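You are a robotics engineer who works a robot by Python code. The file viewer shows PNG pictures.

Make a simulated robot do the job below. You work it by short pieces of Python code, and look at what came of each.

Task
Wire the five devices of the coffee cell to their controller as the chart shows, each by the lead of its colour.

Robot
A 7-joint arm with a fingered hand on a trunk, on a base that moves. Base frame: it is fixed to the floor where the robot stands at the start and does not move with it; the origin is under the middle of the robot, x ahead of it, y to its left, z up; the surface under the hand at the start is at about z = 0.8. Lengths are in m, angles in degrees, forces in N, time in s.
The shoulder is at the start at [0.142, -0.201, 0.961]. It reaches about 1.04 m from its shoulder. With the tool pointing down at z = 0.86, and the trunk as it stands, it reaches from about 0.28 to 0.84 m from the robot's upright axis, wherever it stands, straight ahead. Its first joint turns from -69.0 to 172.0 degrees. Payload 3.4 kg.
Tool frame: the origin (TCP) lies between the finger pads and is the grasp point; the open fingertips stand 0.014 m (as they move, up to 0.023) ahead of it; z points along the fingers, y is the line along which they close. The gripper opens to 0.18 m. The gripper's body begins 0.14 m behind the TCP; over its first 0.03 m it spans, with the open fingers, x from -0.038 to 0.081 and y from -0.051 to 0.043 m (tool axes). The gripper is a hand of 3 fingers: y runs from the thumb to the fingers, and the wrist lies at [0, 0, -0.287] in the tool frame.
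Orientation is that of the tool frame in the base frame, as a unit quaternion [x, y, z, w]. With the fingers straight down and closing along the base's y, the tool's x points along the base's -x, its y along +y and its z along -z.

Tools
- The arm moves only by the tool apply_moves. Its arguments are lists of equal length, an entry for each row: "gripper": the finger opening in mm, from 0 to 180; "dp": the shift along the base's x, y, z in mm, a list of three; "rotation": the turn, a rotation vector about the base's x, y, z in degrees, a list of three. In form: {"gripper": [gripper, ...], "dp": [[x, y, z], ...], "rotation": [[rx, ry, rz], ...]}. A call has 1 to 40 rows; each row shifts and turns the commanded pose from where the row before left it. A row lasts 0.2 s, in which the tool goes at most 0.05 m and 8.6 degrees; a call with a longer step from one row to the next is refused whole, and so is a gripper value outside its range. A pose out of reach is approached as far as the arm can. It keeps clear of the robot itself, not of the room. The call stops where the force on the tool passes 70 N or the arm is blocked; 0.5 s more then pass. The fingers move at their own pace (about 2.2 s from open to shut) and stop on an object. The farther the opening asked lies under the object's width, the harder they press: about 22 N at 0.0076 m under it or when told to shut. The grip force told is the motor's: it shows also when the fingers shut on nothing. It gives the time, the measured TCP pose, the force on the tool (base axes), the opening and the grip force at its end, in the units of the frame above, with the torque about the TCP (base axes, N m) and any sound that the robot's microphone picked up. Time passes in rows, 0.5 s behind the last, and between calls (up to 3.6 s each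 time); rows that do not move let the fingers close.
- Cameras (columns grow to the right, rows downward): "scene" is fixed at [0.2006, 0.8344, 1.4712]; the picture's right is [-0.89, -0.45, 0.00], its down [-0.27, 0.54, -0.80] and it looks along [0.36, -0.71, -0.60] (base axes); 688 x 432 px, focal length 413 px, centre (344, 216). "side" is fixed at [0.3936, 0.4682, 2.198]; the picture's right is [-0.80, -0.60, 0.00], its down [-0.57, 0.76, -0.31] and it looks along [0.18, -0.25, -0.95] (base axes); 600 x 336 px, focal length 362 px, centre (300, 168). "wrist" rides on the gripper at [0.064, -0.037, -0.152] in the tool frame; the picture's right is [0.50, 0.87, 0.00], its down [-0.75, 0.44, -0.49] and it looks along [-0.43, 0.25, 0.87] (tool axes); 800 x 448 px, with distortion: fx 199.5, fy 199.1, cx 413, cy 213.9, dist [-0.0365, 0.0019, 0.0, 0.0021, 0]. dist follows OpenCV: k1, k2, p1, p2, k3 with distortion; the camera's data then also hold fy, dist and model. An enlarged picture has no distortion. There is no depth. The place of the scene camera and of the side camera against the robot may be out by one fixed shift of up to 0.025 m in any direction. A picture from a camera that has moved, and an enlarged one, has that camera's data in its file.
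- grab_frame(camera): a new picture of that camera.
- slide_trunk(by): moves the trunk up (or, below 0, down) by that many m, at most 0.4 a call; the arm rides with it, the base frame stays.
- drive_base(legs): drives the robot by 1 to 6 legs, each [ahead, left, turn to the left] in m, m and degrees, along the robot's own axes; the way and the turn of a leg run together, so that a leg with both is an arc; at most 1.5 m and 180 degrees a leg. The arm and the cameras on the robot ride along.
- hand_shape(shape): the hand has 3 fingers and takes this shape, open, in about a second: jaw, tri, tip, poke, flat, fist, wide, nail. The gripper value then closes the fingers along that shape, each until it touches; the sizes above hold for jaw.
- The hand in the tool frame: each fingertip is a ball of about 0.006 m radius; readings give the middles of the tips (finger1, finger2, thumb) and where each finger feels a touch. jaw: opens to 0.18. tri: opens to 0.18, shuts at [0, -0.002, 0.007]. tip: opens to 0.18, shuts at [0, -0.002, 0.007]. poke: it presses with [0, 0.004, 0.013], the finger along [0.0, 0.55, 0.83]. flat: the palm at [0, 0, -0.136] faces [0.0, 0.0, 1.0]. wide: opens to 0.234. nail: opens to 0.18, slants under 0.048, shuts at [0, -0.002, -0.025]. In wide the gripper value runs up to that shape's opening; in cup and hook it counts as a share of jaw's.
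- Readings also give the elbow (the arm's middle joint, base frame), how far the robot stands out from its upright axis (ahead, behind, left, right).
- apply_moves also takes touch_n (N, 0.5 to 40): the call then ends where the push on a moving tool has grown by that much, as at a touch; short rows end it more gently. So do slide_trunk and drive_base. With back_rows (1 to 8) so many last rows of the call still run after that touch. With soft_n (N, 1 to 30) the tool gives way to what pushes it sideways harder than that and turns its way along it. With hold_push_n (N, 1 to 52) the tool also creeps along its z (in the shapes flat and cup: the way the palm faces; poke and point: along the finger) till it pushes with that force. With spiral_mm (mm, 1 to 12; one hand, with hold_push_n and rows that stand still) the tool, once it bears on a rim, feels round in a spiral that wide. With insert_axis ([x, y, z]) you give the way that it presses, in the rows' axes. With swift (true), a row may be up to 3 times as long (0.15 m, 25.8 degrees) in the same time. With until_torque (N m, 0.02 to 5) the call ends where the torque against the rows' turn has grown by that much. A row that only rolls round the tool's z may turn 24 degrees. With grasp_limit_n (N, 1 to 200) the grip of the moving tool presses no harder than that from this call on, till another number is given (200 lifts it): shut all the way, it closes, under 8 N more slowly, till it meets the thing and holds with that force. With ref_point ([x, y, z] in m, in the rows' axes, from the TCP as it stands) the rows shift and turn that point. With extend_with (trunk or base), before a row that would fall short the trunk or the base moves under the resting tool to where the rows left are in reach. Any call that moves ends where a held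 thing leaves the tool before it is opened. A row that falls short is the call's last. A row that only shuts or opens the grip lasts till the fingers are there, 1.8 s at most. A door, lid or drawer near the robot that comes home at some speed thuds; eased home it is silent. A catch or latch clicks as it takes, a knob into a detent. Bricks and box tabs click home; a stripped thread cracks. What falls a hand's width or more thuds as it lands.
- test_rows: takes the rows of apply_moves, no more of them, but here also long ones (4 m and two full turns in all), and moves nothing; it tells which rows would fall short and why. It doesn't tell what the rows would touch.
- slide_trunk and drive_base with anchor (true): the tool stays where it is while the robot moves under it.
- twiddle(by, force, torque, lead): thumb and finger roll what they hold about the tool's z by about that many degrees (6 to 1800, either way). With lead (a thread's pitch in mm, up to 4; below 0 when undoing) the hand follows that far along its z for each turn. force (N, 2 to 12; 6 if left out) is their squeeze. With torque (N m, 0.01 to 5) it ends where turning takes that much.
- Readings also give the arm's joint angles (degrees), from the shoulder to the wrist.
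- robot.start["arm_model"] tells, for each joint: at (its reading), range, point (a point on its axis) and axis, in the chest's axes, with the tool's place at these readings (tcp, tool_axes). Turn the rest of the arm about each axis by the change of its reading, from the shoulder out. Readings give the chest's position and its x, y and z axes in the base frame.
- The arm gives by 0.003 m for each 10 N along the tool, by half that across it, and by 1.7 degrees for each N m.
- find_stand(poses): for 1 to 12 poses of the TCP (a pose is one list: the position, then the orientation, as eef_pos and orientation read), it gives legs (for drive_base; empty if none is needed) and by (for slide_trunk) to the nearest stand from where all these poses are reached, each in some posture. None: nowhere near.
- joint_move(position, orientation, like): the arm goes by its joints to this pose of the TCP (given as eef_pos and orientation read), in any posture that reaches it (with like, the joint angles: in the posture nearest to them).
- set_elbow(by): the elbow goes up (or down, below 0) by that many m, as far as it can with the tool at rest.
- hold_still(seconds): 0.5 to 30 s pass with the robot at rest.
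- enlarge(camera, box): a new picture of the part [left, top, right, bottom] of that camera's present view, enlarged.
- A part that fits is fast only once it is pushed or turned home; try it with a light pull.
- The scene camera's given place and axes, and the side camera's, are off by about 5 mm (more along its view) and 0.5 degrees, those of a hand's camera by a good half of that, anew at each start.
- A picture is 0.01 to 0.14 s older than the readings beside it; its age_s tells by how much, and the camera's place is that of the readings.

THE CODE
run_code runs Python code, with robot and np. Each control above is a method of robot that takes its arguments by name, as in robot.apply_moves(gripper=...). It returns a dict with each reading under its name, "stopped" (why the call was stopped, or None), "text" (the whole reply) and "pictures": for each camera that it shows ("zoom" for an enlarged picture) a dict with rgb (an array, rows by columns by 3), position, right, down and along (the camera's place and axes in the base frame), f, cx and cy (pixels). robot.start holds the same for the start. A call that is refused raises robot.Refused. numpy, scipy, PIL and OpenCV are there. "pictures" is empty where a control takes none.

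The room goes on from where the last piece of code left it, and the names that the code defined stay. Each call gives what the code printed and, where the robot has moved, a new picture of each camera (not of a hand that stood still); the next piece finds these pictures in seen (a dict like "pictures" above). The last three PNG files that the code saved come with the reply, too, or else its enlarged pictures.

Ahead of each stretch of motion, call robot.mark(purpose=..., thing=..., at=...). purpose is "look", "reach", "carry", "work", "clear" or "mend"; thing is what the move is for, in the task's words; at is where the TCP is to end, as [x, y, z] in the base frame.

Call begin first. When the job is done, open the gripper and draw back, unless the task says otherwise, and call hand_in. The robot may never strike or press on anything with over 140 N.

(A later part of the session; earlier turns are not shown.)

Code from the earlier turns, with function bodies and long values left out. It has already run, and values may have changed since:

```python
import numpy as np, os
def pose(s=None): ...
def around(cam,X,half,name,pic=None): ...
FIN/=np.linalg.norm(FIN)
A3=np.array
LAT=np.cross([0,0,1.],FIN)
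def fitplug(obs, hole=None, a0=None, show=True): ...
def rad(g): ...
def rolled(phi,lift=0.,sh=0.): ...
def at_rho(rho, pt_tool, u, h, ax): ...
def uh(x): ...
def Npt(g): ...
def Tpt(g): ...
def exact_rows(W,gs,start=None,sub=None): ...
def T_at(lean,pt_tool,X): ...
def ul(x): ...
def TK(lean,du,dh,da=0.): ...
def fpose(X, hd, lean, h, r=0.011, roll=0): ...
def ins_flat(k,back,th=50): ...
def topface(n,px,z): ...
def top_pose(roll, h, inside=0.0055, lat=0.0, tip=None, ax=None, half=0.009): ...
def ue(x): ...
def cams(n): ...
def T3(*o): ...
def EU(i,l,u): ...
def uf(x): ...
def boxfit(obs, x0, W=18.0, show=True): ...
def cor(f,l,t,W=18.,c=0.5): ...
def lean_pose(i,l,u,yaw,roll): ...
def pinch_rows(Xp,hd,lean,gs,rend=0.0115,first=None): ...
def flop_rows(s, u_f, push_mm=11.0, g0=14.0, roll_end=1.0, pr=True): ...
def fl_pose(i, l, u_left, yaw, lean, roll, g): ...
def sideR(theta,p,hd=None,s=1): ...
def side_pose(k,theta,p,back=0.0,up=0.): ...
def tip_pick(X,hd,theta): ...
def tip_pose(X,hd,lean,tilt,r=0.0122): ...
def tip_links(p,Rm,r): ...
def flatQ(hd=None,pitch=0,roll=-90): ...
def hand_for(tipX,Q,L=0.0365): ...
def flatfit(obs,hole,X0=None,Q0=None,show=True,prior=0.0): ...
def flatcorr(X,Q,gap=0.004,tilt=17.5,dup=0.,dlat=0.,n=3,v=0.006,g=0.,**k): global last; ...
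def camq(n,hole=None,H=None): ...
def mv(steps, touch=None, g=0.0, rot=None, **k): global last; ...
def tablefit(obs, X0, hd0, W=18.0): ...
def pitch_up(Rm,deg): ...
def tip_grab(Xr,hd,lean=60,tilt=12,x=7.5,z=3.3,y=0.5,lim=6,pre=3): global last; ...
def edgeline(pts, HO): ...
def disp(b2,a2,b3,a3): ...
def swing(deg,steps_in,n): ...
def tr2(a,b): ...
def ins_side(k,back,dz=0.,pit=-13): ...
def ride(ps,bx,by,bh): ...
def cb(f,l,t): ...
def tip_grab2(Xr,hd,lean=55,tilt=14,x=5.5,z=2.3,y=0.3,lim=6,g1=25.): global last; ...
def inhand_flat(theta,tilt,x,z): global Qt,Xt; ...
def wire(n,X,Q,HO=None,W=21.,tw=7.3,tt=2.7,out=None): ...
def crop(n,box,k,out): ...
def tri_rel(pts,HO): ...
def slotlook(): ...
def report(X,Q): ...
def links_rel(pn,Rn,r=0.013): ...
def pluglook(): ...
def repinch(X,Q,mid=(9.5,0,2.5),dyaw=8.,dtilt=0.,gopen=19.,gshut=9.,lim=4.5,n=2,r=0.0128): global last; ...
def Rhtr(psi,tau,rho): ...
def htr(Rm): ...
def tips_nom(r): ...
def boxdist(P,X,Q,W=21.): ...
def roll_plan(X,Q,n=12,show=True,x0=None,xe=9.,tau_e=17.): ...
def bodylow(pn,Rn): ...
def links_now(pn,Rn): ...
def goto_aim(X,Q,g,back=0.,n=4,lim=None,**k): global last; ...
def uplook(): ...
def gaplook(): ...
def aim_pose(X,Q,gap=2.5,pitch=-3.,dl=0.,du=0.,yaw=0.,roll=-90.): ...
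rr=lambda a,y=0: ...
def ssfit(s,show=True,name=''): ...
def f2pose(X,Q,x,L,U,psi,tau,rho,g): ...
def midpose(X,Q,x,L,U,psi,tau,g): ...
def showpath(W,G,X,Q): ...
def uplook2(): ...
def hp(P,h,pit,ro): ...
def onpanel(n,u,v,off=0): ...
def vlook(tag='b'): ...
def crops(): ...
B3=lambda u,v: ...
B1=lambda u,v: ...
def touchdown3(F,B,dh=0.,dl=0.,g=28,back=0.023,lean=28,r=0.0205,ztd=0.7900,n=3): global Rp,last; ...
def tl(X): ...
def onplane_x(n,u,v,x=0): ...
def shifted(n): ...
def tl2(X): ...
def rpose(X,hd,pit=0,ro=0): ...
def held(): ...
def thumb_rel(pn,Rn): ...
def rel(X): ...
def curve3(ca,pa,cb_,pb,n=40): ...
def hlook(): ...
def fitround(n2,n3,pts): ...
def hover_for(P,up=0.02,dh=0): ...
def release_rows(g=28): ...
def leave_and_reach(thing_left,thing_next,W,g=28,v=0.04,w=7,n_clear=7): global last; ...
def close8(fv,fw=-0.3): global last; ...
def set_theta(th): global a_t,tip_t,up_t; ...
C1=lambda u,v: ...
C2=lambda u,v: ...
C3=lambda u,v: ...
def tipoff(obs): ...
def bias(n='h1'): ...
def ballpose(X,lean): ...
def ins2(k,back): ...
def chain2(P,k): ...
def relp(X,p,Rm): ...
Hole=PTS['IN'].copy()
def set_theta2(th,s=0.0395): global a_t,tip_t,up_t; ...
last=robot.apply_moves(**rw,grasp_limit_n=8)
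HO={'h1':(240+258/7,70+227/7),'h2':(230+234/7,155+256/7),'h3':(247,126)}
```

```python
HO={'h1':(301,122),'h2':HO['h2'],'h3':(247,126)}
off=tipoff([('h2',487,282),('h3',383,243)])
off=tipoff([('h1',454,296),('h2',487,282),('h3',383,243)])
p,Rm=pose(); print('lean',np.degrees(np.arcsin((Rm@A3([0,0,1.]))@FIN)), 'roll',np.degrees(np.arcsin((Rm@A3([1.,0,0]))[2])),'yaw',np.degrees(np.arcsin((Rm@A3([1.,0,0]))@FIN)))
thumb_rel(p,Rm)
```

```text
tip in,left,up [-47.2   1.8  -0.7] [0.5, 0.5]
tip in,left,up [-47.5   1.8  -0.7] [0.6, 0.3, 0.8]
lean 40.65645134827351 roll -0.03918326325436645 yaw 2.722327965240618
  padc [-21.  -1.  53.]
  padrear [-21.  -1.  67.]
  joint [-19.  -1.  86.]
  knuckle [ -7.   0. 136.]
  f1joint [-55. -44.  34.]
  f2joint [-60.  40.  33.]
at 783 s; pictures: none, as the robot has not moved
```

```python
ref=Rm@A3([0,0.005,-0.0245])
mv([(0.5,-0.4,0.15)]*3+[(0.7,0,0),(0.7,0,0)],4,g=0.,rot=[list(-LAT*2.3)]*3+[[0,0,0]]*2,ref_point=[float(x) for x in ref],grasp_limit_n=9)
hlook()
```

```text
moved in,left,up [ 2.2 -2.4  0.2] F [-0.1, 0.3, 0.0] | stopped in row 4: the held thing left the tool; the commanded pose is now the measured one | ['grasp_force: 8.8', 'fingertips: [[0.0102, 0.0041, -0.0271], [-0.0102, 0.0028, -0.0271], [-0.0001, -0.0087, -0.0288]]', 'touch: [[0.0065, 0.0041, -0.0248], [-0.0054, 0.0037, -0.0236], -]']
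at 784 s; pictures: scene, wrist, side, h1.png, h2.png, h3.png
```

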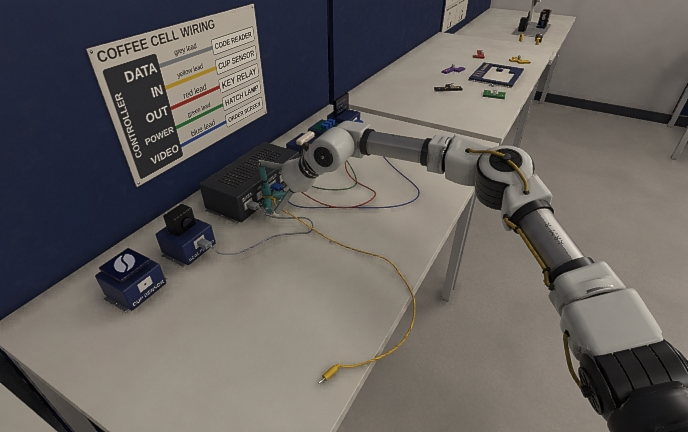

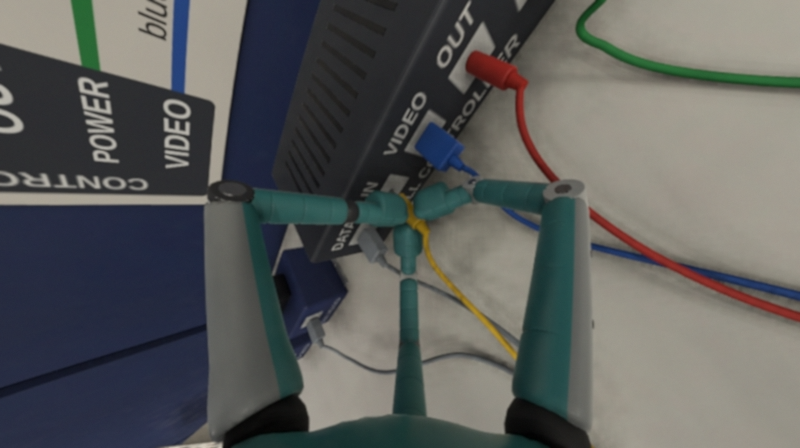

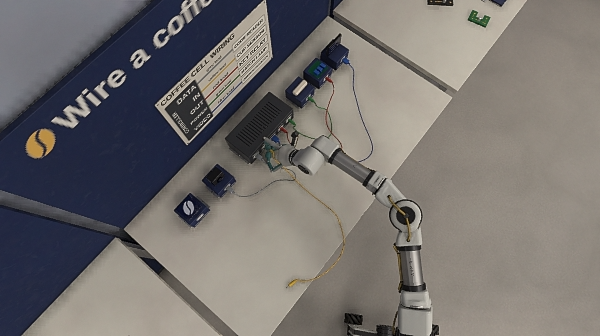

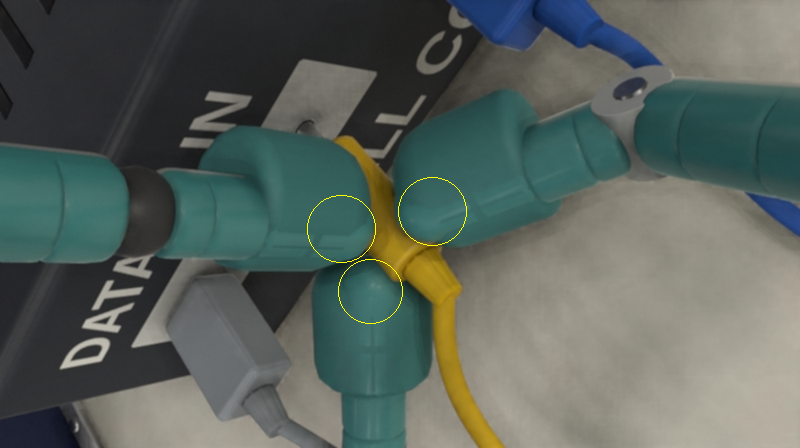

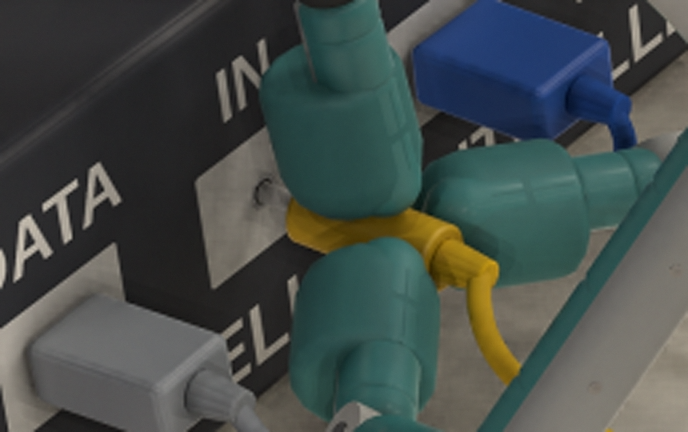

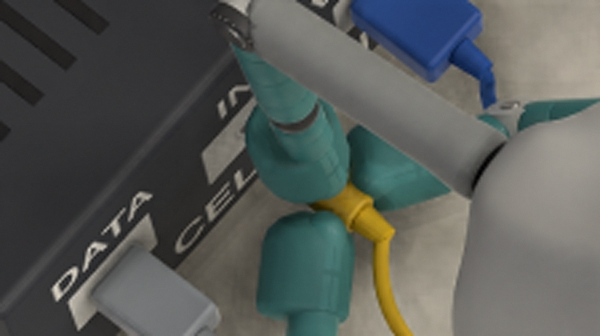

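```python
HO={'h1':(305,130),'h2':HO['h2'],'h3':(247,126)}
off=tipoff([('h2',492,275),('h3',389,238)])
off=tipoff([('h1',449,297),('h2',492,275),('h3',389,238)])
p,Rm=pose(); print('lean',np.degrees(np.arcsin((Rm@A3([0,0,1.]))@FIN)), 'roll',np.degrees(np.arcsin((Rm@A3([1.,0,0]))[2])),'yaw',np.degrees(np.arcsin((Rm@A3([1.,0,0]))@FIN)))
thumb_rel(p,Rm); print(last['text'])
```

```text
tip in,left,up [-47.4   0.1  -0.3] [0.2, 0.2]
tip in,left,up [-47.3  -0.1  -0.6] [0.2, 0.2, 0.3]
lean 45.27887980709972 roll 0.23089384243813954 yaw 2.7047137092032987
  padc [-21.  -3.  53.]
  padrear [-22.  -3.  66.]
  joint [-22.  -3.  85.]
  knuckle [-14.  -2. 136.]
  f1joint [-53. -47.  31.]
  f2joint [-58.  37.  29.]
clock: 784.4
eef_pos: [0.7866, 0.1329, 0.8247]
orientation: [0.655, -0.65, 0.273, -0.272]
ft_force: [-0.1, 0.3, 0.0]
moment: [0.01, 0.0, 0.0]
opening: 0.014
grasp_force: 8.8
shape: nail
fingertips: [[0.0102, 0.0041, -0.0271], [-0.0102, 0.0028, -0.0271], [-0.0001, -0.0087, -0.0288]]
touch: [[0.0065, 0.0041, -0.0248], [-0.0054, 0.0037, -0.0236], -]
joint angles: [4.2, 104.8, 7.3, 56.8, -70.6, 40.8, -1.1]
elbow: [0.222, 0.1034, 1.0446]
joints allow a turn about the tool's z of: [260.0, -170.0]
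trunk travel left (down, up): [-0.074, 0.468]
robot x, y, heading: [-0.2448, 0.4928, 29.7]
stands out: [0.724, 0.291, 0.267, 0.859]
chest position: [-0.1301, 0.5547, 0.9671]
chest axes: [[0.7875, 0.4534, -0.4173], [-0.4961, 0.8682, 0.007], [0.3655, 0.2015, 0.9087]]
stopped in row 4: the held thing left the tool; the commanded pose is now the measured one
at 784 s; pictures: none, as the robot has not moved
```

```python
ref=Rm@A3([0,0.004,-0.0245])
mv([(1.3,0,0.2)]*2+[(1.4,0,0)]*3,8,g=0.,rot=[list(-LAT*1.0)]*2+[[0,0,0]]*3,ref_point=[float(x) for x in ref],grasp_limit_n=12)
hlook()
```

```text
moved in,left,up [5.5 0.6 0.3] F [-7.6, -0.4, -0.4] | None | ['grasp_force: 11.8', 'fingertips: [[0.0102, 0.0041, -0.0271], [-0.0105, 0.0036, -0.0273], [0.0001, -0.0067, -0.0299]]', 'touch: [[0.0043, 0.0051, -0.0248], [-0.005, 0.0047, -0.024], [0.0001, -0.0058, -0.0233]]']
at 786 s; pictures: scene, wrist, side, h1.png, h2.png, h3.png
```

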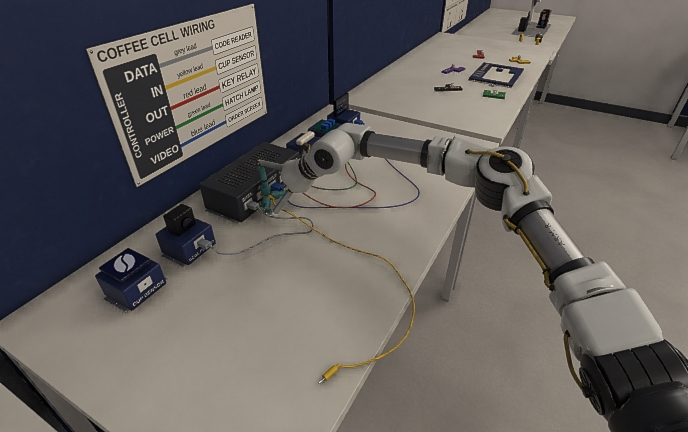

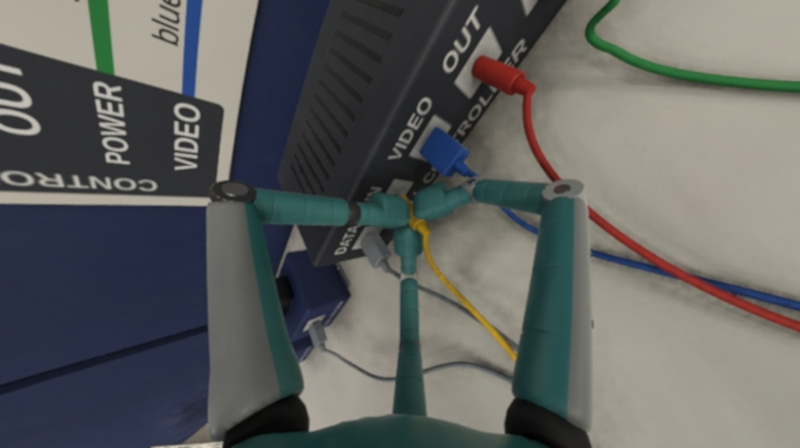

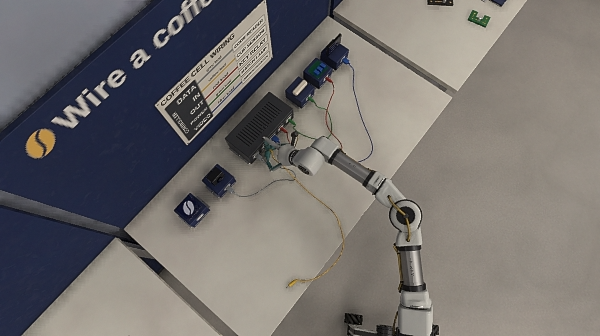

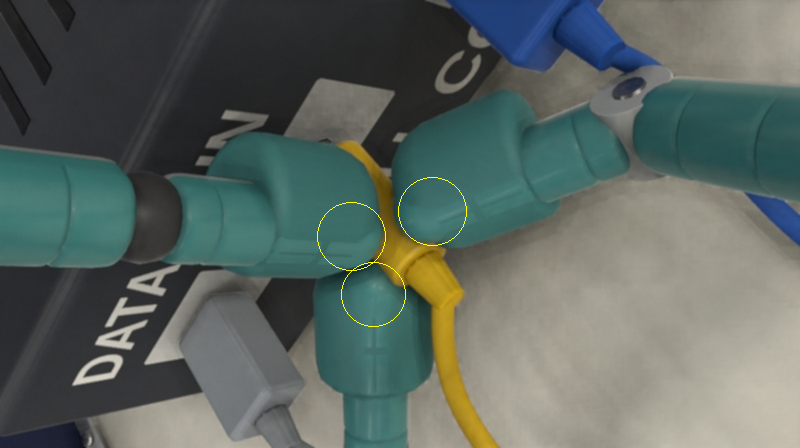

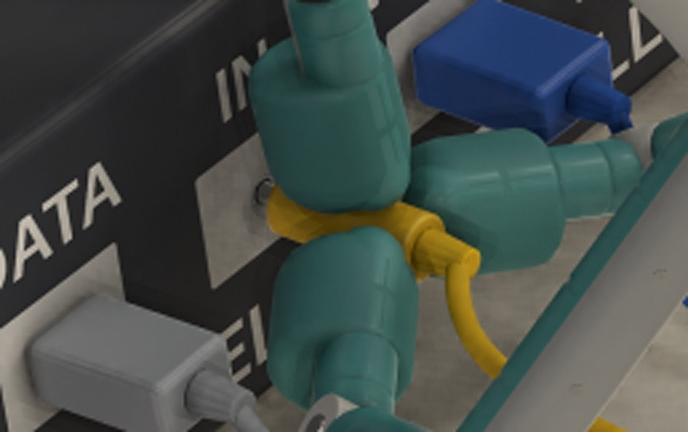

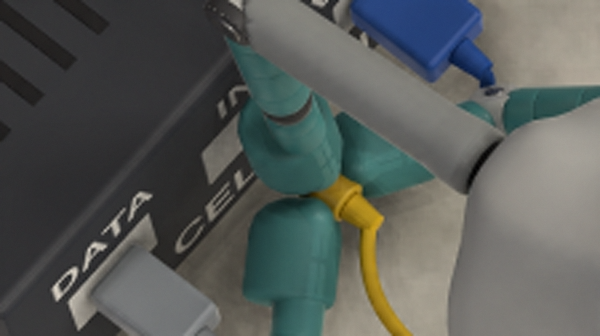

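```python
off=tipoff([('h2',474,263),('h3',379,224)])
p,Rm=pose(); thumb_rel(p,Rm)
```

```text
tip in,left,up [-43.   -1.1  -0.1] [0.1, 0.1]
  padc [-16.  -2.  53.]
  padrear [-18.  -2.  66.]
  joint [-19.  -2.  85.]
  knuckle [-12.  -2. 137.]
  f1joint [-48. -46.  30.]
  f2joint [-53.  38.  28.]
at 786 s; pictures: none, as the robot has not moved
```

```python
mv([(1.4,0.3,0)]*2+[(1.4,0,0)]*5,12,g=0.,grasp_limit_n=13)
hlook()
```

```text
moved in,left,up [ 6.2 -0.6  1.8] F [-14.5, 0.4, 2.3] | None | ['grasp_force: 12.7', 'fingertips: [[0.0104, 0.0064, -0.026], [-0.0096, 0.0047, -0.0256], [0.0005, -0.0038, -0.0306]]', 'touch: [[0.0053, 0.0074, -0.0229], [-0.0056, 0.0059, -0.0212], [0.0005, -0.0018, -0.0241]]']
at 788 s; pictures: scene, wrist, side, h1.png, h2.png, h3.png
```

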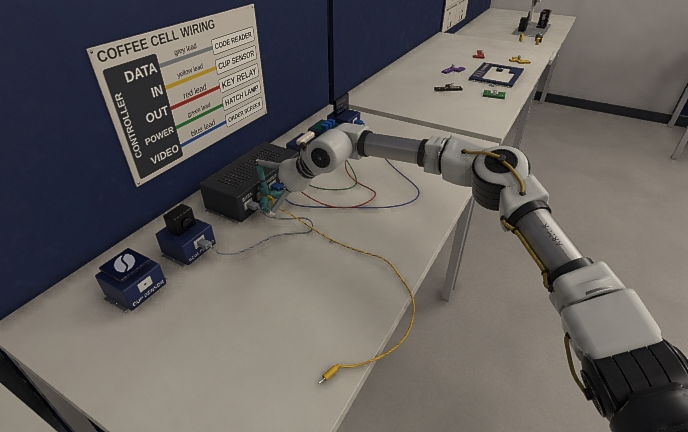

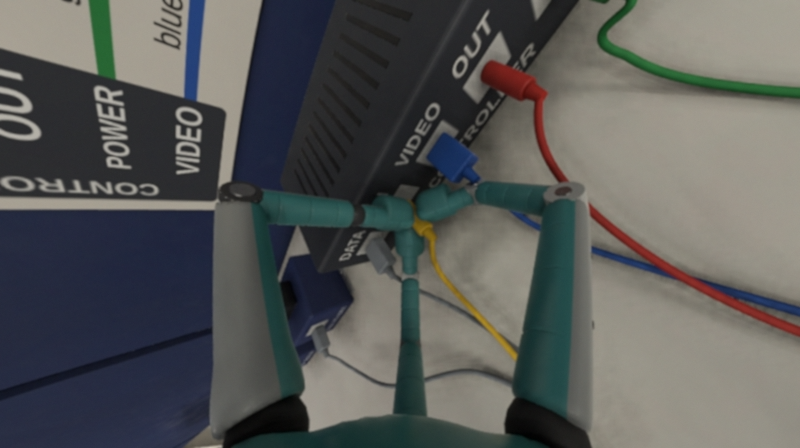

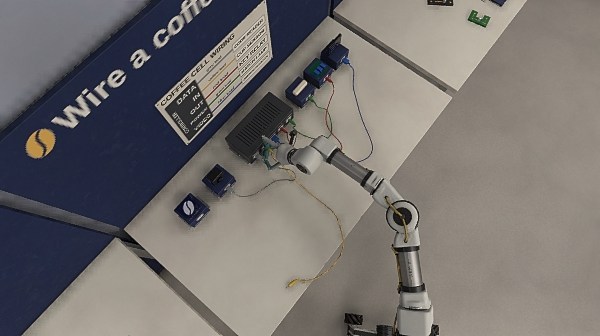

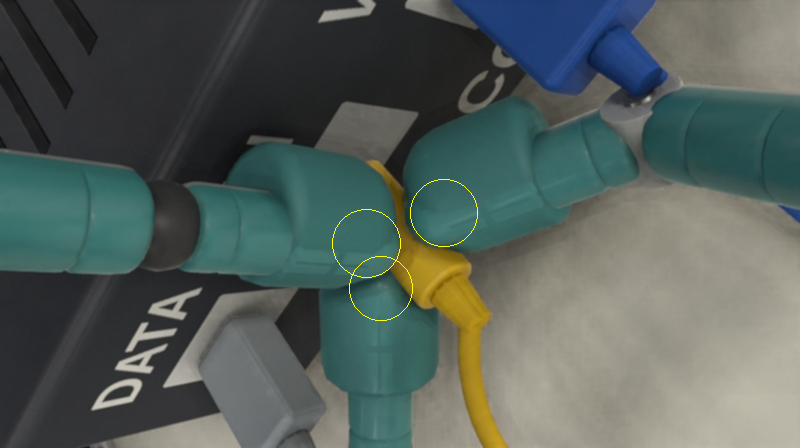

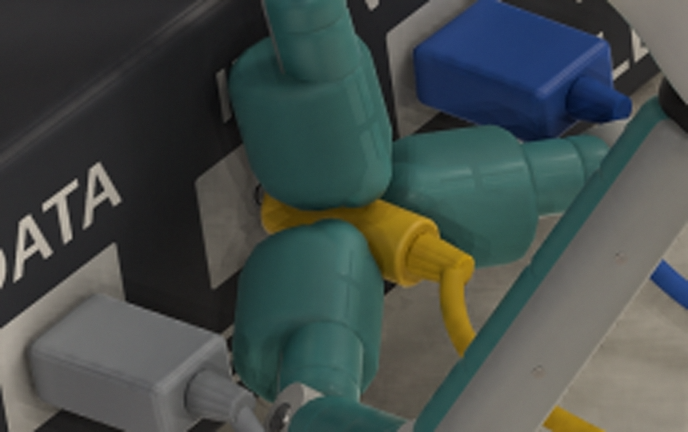

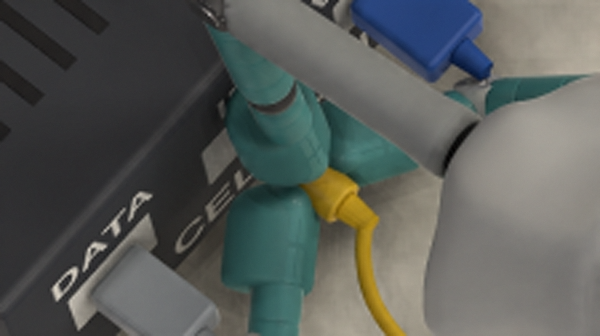

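```python
off=tipoff([('h2',467,267),('h3',374,222)])
off=tipoff([('h2',333,256),('h3',284,210)])
p,Rm=pose()
for t_ in list(last['fingertips'])+list(last['touch']):
    d=p+Rm@A3(t_)-Hole; print((A3([d@FIN,d@LAT,d[2]])*1000).round(1))
print('lean',np.degrees(np.arcsin((Rm@A3([0,0,1.]))@FIN)),last['moment'])
around('scene',Hole-FIN*0.025+LAT*0.003,9,'k2'); around('side',Hole-FIN*0.025,9,'k3')
```

```text
tip in,left,up [-41.3  -1.   -1.5] [0.2, 0.2]
tip in,left,up [-23.   11.3   1.8] [0.6, 0.6]
[-25.9 -14.1   1.2]
[-25.3   5.9   2. ]
[-22.8  -4.   11.7]
[-24.5  -9.   -1.7]
[-22.7   2.   -1.8]
[-19.4  -3.9   5.8]
lean 47.324971203170165 [-0.01, -0.14, -0.14]
at 788 s; pictures: k2.png, k3.png
```

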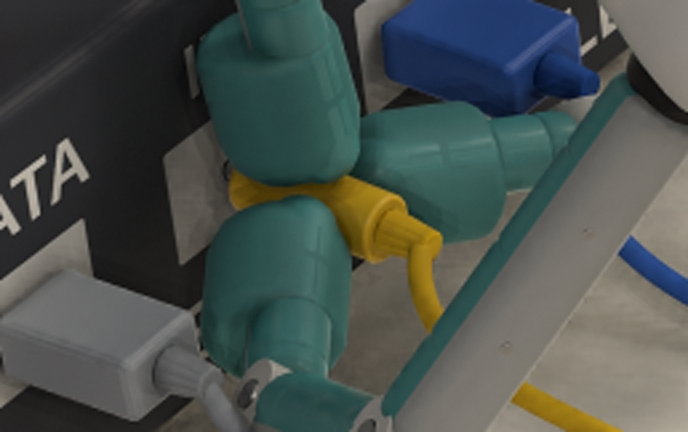

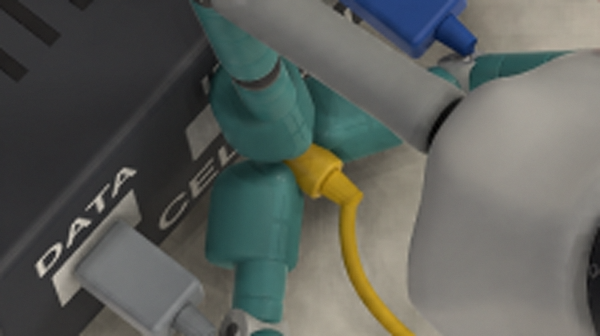

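```python
robot.mark(purpose="mend",thing="yellow plug in IN: grip behind its shoulder",at=[float(x) for x in pose()[0]-FIN*0.012])
mv([(-2.8,0,0),(-0.7,0,0),(-3.5,0.3,0),(-4.5,0.3,0),(-3.8,0,0),(0,0,0)],None,g=[0.,19.,19.,19.,19.,19.],grasp_limit_n=8)
hlook()
p,Rm=pose()
for t_ in list(last['fingertips']):
    d=p+Rm@A3(t_)-Hole; print((A3([d@FIN,d@LAT,d[2]])*1000).round(1))
```

```text
moved in,left,up [-9.6  0.7 -1.2] F [-1.1, 0.4, -0.1] | None | ['grasp_force: 0.0', 'fingertips: [[0.015, 0.009, -0.0236], [-0.0155, 0.0081, -0.0252], [0.0, -0.0156, -0.0253]]']
[-35.2 -18.2  -3.5]
[-37.3  12.3  -1.9]
[-20.5  -2.3  15.6]
at 790 s; pictures: scene, wrist, side, h1.png, h2.png, h3.png
```

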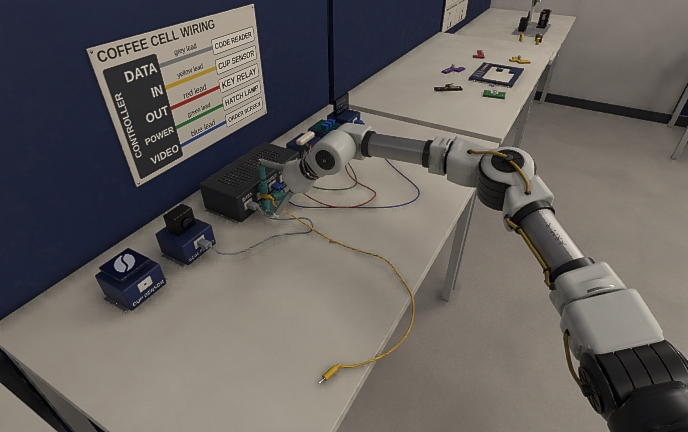

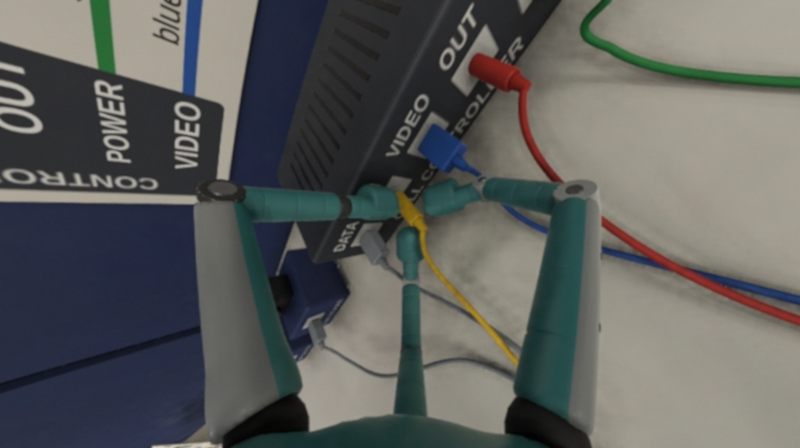

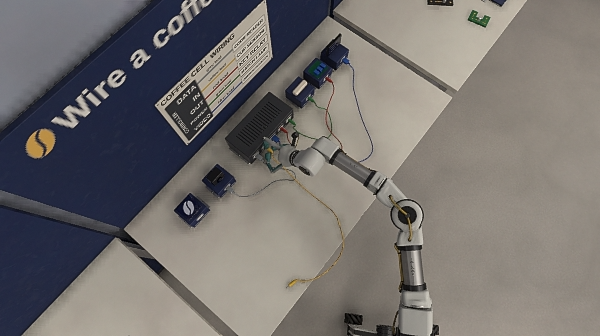

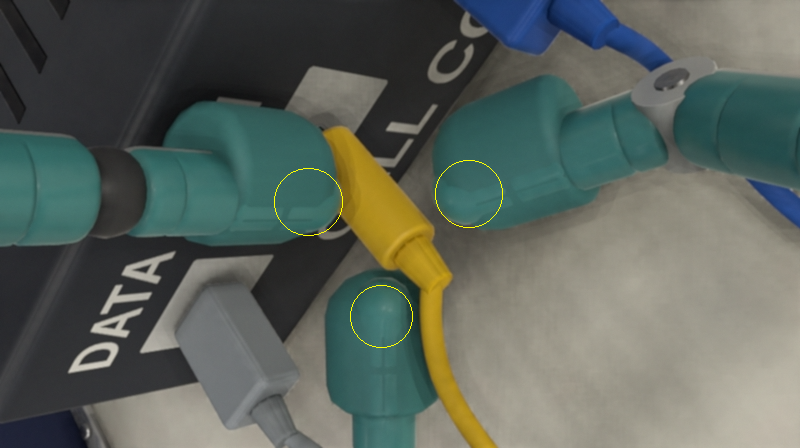

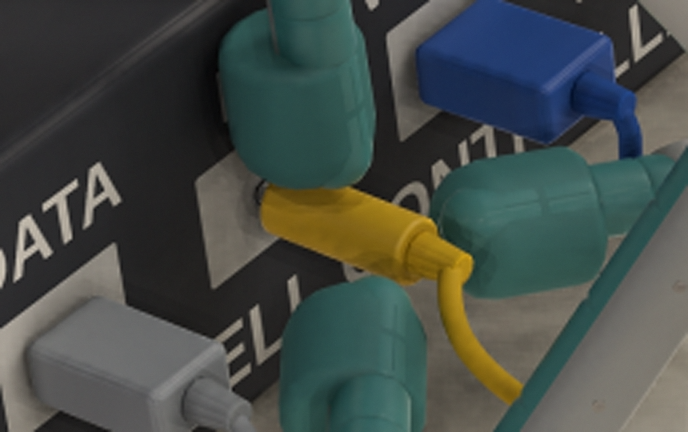

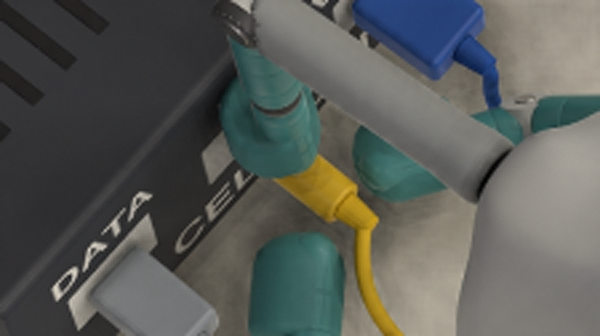

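```python
mv([(-1.2,0,-0.8),(-1.0,0,-0.9),(0,0,-0.7),(0,0,0),(0,0,0)],None,g=[17.,14.,0.,0.,0.],grasp_limit_n=7)
hlook()
p,Rm=pose()
for t_ in list(last['fingertips'])+[t for t in (last.get('touch') or []) if t is not None and not isinstance(t,str)]:
    d=p+Rm@A3(t_)-Hole; print((A3([d@FIN,d@LAT,d[2]])*1000).round(1))
```

```text
moved in,left,up [-3.8  0.   0. ] F [-0.1, 0.3, 2.4] | None | ['mean force: [-0.22, 0.55, 2.27]', 'grasp_force: 5.3', 'fingertips: [[0.0101, 0.006, -0.0257], [-0.0092, 0.005, -0.0265], [-0.0003, -0.0117, -0.0266]]', 'touch: [[0.0058, 0.0041, -0.0222], [-0.0045, 0.0035, -0.0218], [0.0012, -0.0093, -0.0189]]']
[-38.8 -13.2   0.1]
[-39.6   6.1   1.2]
[-28.   -2.1  13.6]
[-35.2  -8.7  -0.9]
[-35.    1.6  -0.8]
[-23.9  -3.5   6.6]
at 791 s; pictures: scene, wrist, side, h1.png, h2.png, h3.png
```

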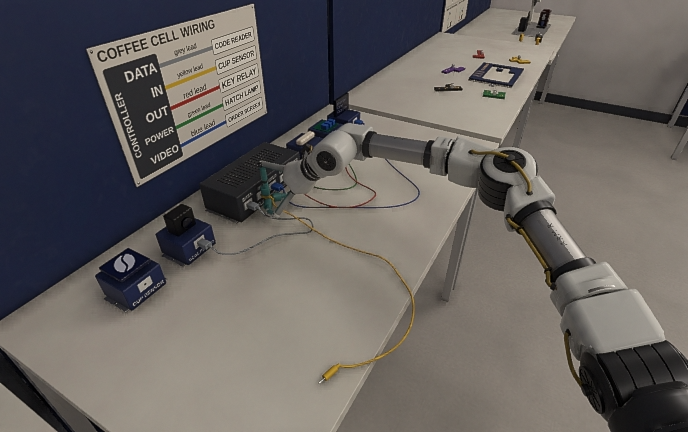

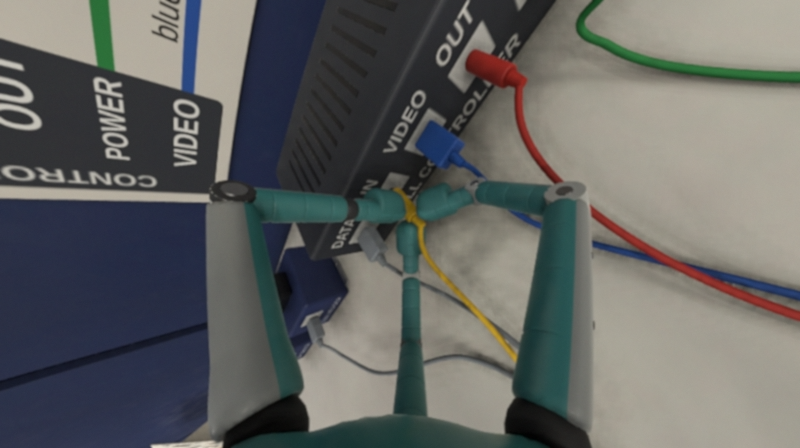

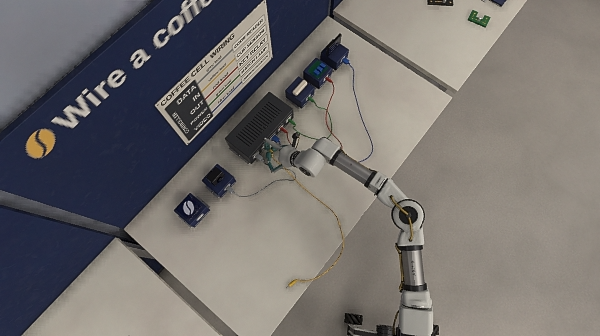

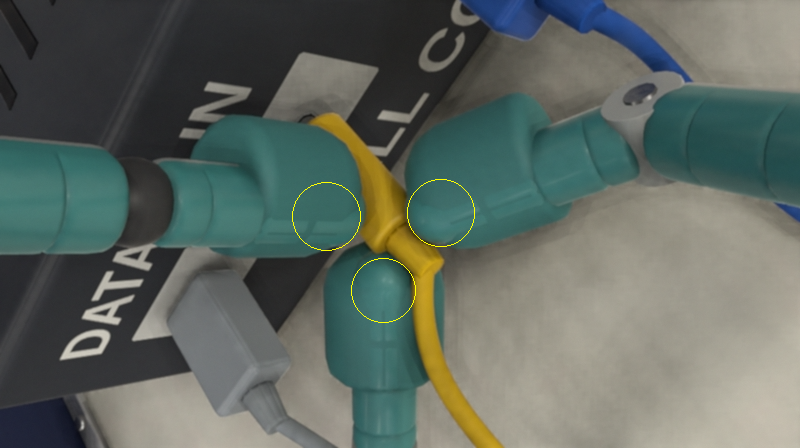

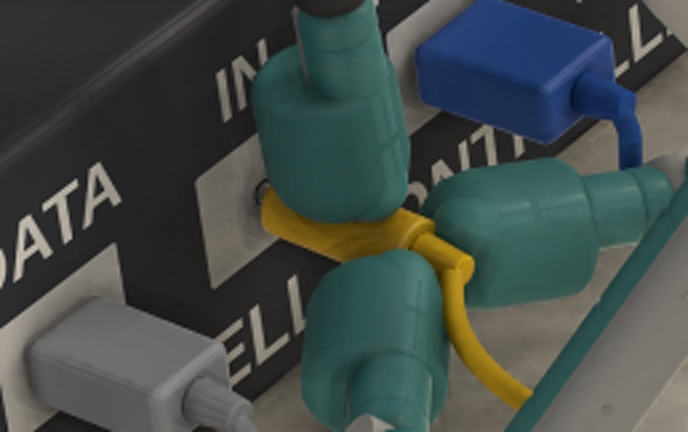

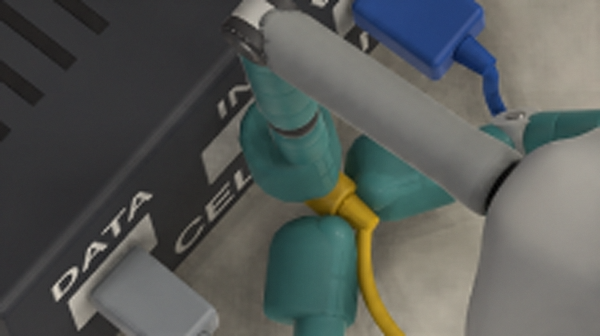

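```python
robot.mark(purpose="work",thing="yellow plug into IN",at=[float(x) for x in pose()[0]+FIN*0.006])
mv([(1.5,0.3,0.3)]*2+[(1.5,0,0)]*7,18,g=0.,grasp_limit_n=11)
print(last['text'])
hlook()
```

```text
moved in,left,up [12.3  0.2  2. ] F [-9.7, 0.3, 3.8] | None | ['grasp_force: 11.5', 'fingertips: [[0.0115, 0.0074, -0.0268], [-0.0104, 0.0061, -0.0262], [0.0004, -0.0067, -0.0281]]', 'touch: [[0.0061, 0.007, -0.023], [-0.0055, 0.0069, -0.0223], [0.0009, -0.0055, -0.0216]]']
clock: 793.6
eef_pos: [0.7972, 0.1334, 0.8276]
orientation: [0.651, -0.644, 0.285, -0.282]
ft_force: [-9.7, 0.3, 3.8]
moment: [-0.03, -0.04, 0.0]
opening: 0.0102
grasp_force: 11.5
shape: nail
fingertips: [[0.0115, 0.0074, -0.0268], [-0.0104, 0.0061, -0.0262], [0.0004, -0.0067, -0.0281]]
touch: [[0.0061, 0.007, -0.023], [-0.0055, 0.0069, -0.0223], [0.0009, -0.0055, -0.0216]]
joint angles: [0.2, 105.3, 9.0, 55.5, -68.1, 37.6, -2.5]
elbow: [0.2243, 0.1099, 1.044]
joints allow a turn about the tool's z of: [260.0, -170.0]
trunk travel left (down, up): [-0.074, 0.468]
robot x, y, heading: [-0.2448, 0.4928, 29.7]
stands out: [0.73, 0.291, 0.268, 0.861]
chest position: [-0.1326, 0.5555, 0.9672]
chest axes: [[0.7886, 0.4529, -0.4158], [-0.496, 0.8683, 0.005], [0.3633, 0.2023, 0.9094]]
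at 794 s; pictures: scene, wrist, side, h1.png, h2.png, h3.png
```

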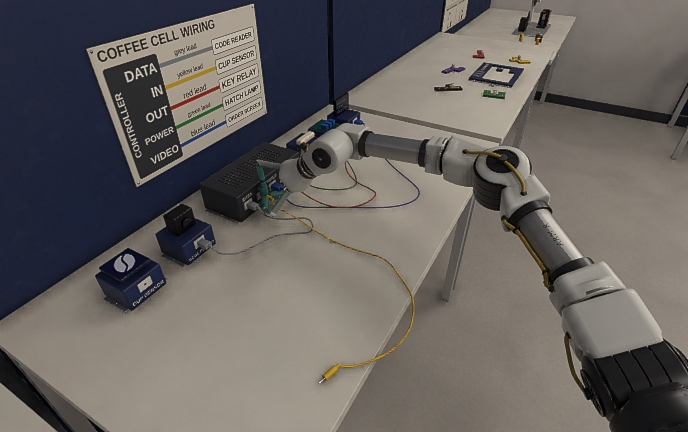

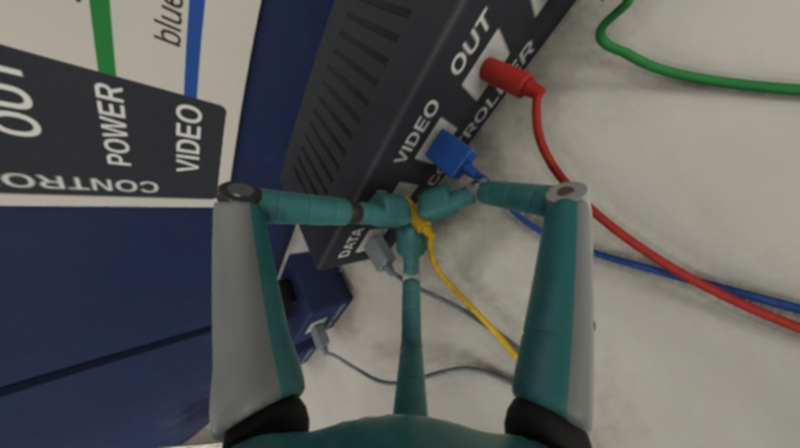

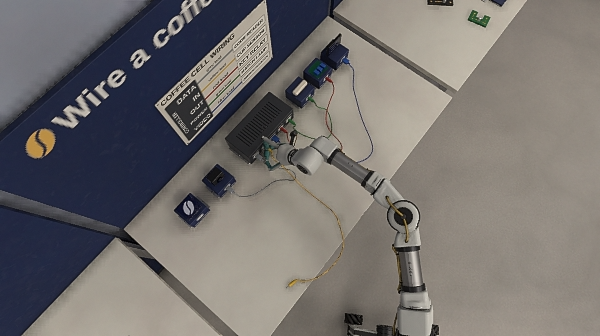

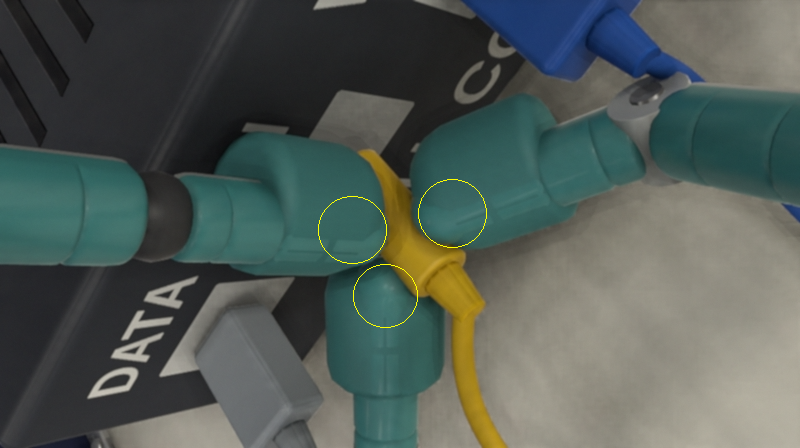

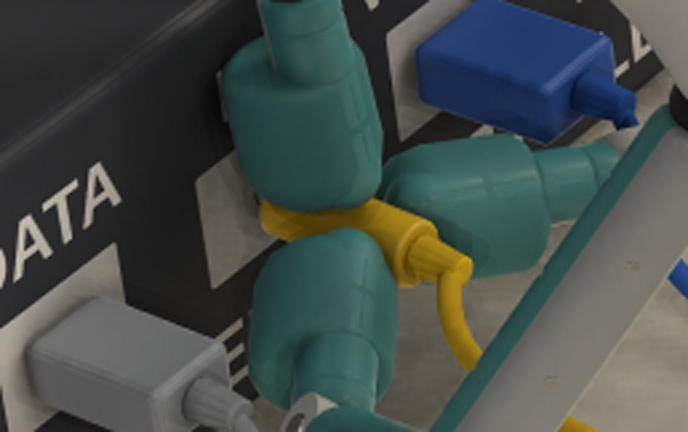

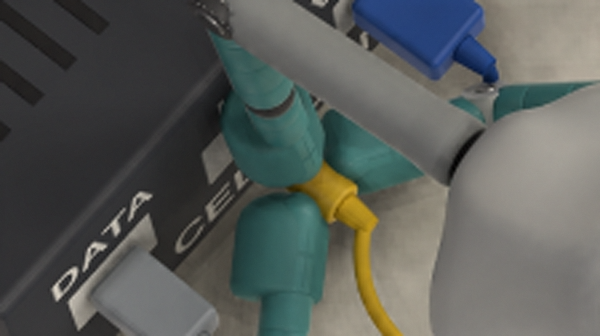

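```python
off=tipoff([('h2',467,267),('h3',374,222)])
p,Rm=pose()
def relh(X): d=X-Hole; return (A3([d@FIN,d@LAT,d[2]])*1000).round(1)
for t_ in list(last['fingertips']): print(relh(p+Rm@A3(t_)))
print('ball f2 by pictures'); tipoff([('h2',349,269),('h3',292,219)])
print('blue cone end'); tipoff([('h2',630,110),('h3',491,70)])
around('scene',Hole-FIN*0.045-LAT*0.01,45,'k2'); around('side',Hole-FIN*0.05,36,'k3')
```

```text
tip in,left,up [-41.3  -1.   -1.5] [0.2, 0.2]
[-28.2 -14.4   1.8]
[-27.9   7.5   2.2]
[-20.1  -2.8  13. ]
ball f2 by pictures
tip in,left,up [-25.9  11.3   0.2] [0.9, 0.9]
blue cone end
tip in,left,up [-38.  -50.6  -0.3] [0.2, 0.2]
at 794 s; pictures: k2.png, k3.png
```

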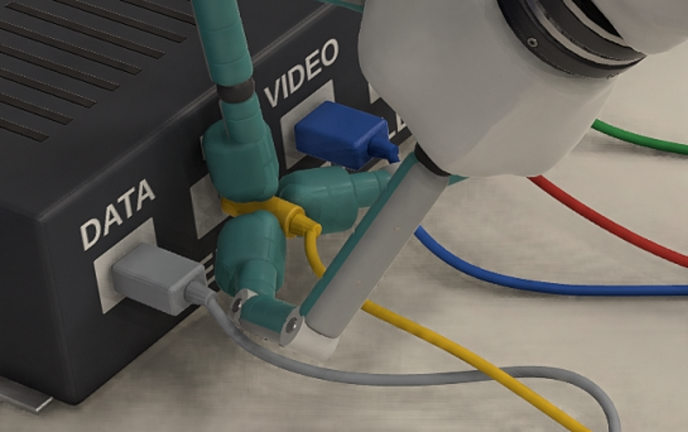

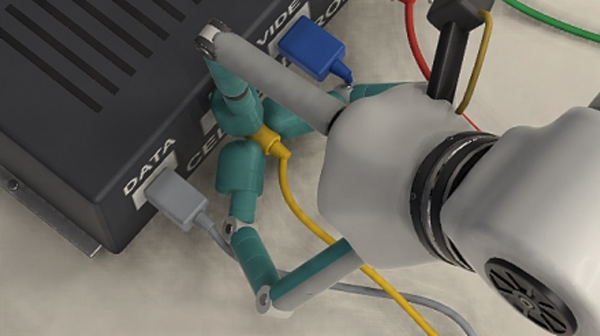

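```python
robot.mark(purpose="mend",thing="yellow plug in IN: grip it at its equator",at=[float(x) for x in pose()[0]-FIN*0.003])
p,Rm=pose(); Pb=A3([0.0004,0.0058,-0.0265]); ref=Rm@Pb
rv=list(-LAT*3.0+A3([0,0,-1.3]))
mv([(-2.5,0,0),(-0.7,0,0),(-1.6,0.2,-0.3),(-1.6,0.2,-0.5),(-0.9,0.2,-0.7),(0,0,-0.7),(0,0,0),(0,0,0)],None,g=[0.,15.,15.,15.,15.,0.,0.,0.],rot=[[0,0,0]]*2+[rv]*3+[[0,0,0]]*3,ref_point=[float(x) for x in ref],grasp_limit_n=10)
hlook(); p,Rm=pose()
for t_ in list(last['fingertips']): print(relh(p+Rm@A3(t_)))
print(last['moment'])
```

```text
moved in,left,up [-2.6 -0.4 -1.3] F [0.9, -1.0, 2.1] | None | ['mean force: [0.49, -0.26, 1.58]', 'grasp_force: 9.8', 'fingertips: [[0.0102, 0.0061, -0.0257], [-0.0087, 0.005, -0.0261], [-0.0004, -0.0104, -0.0269]]', 'touch: [[0.0063, 0.0044, -0.025], [-0.0053, 0.0051, -0.0257], [0.0005, -0.0078, -0.0208]]']
[-31.6 -11.8  -3. ]
[-30.9   7.1  -2. ]
[-23.2  -1.3  11.3]
[0.03, 0.0, 0.08]
at 796 s; pictures: scene, wrist, side, h1.png, h2.png, h3.png
```

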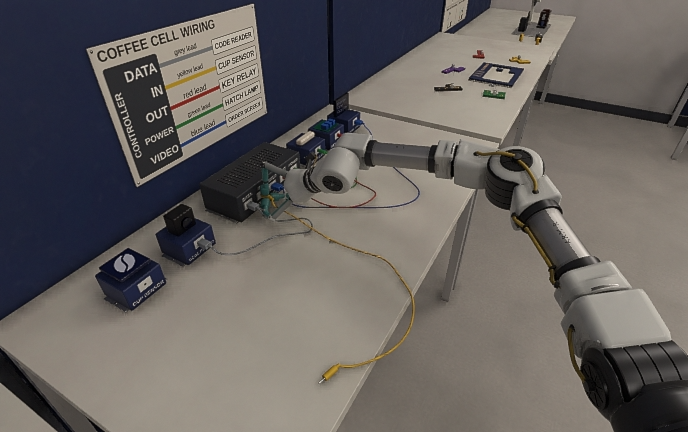

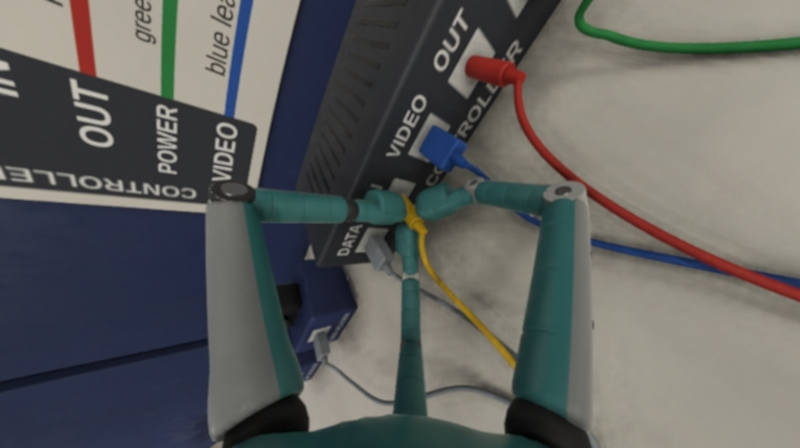

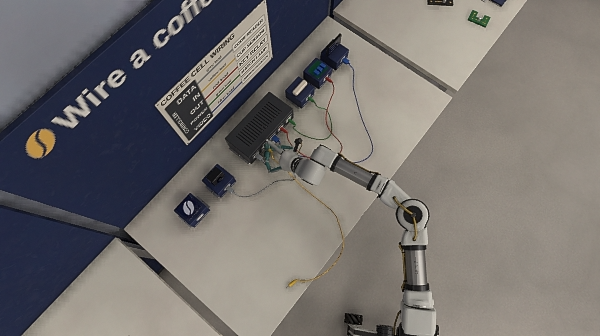

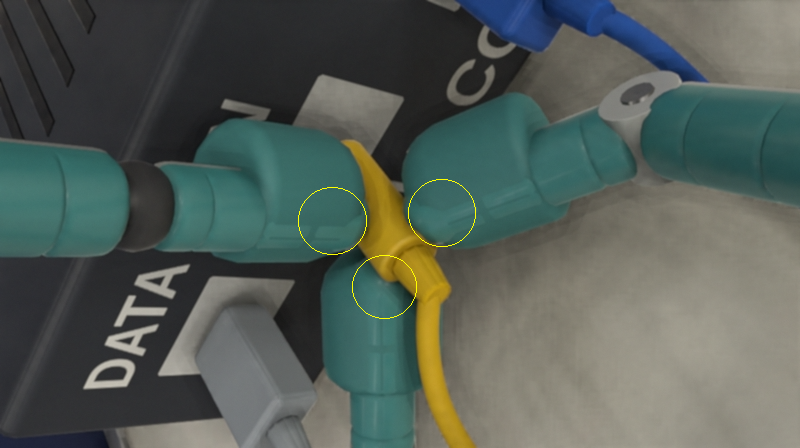

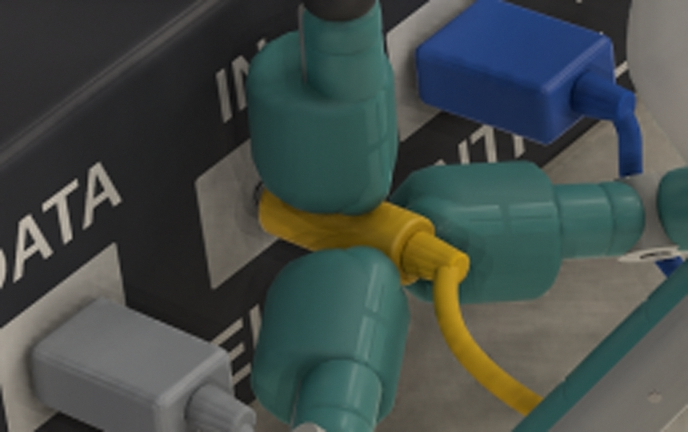

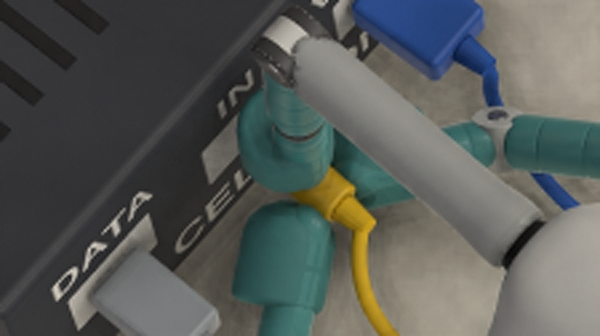

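```python
crop('h2',(380,200,500,320),6,'k2'); crop('h3',(310,170,400,260),8,'k3')
off=tipoff([('h2',464,268),('h3',370,226)])
```

```text
tip in,left,up [-41.6   0.5  -0.7] [0.4, 0.4]
at 796 s; pictures: k2.png, k3.png
```

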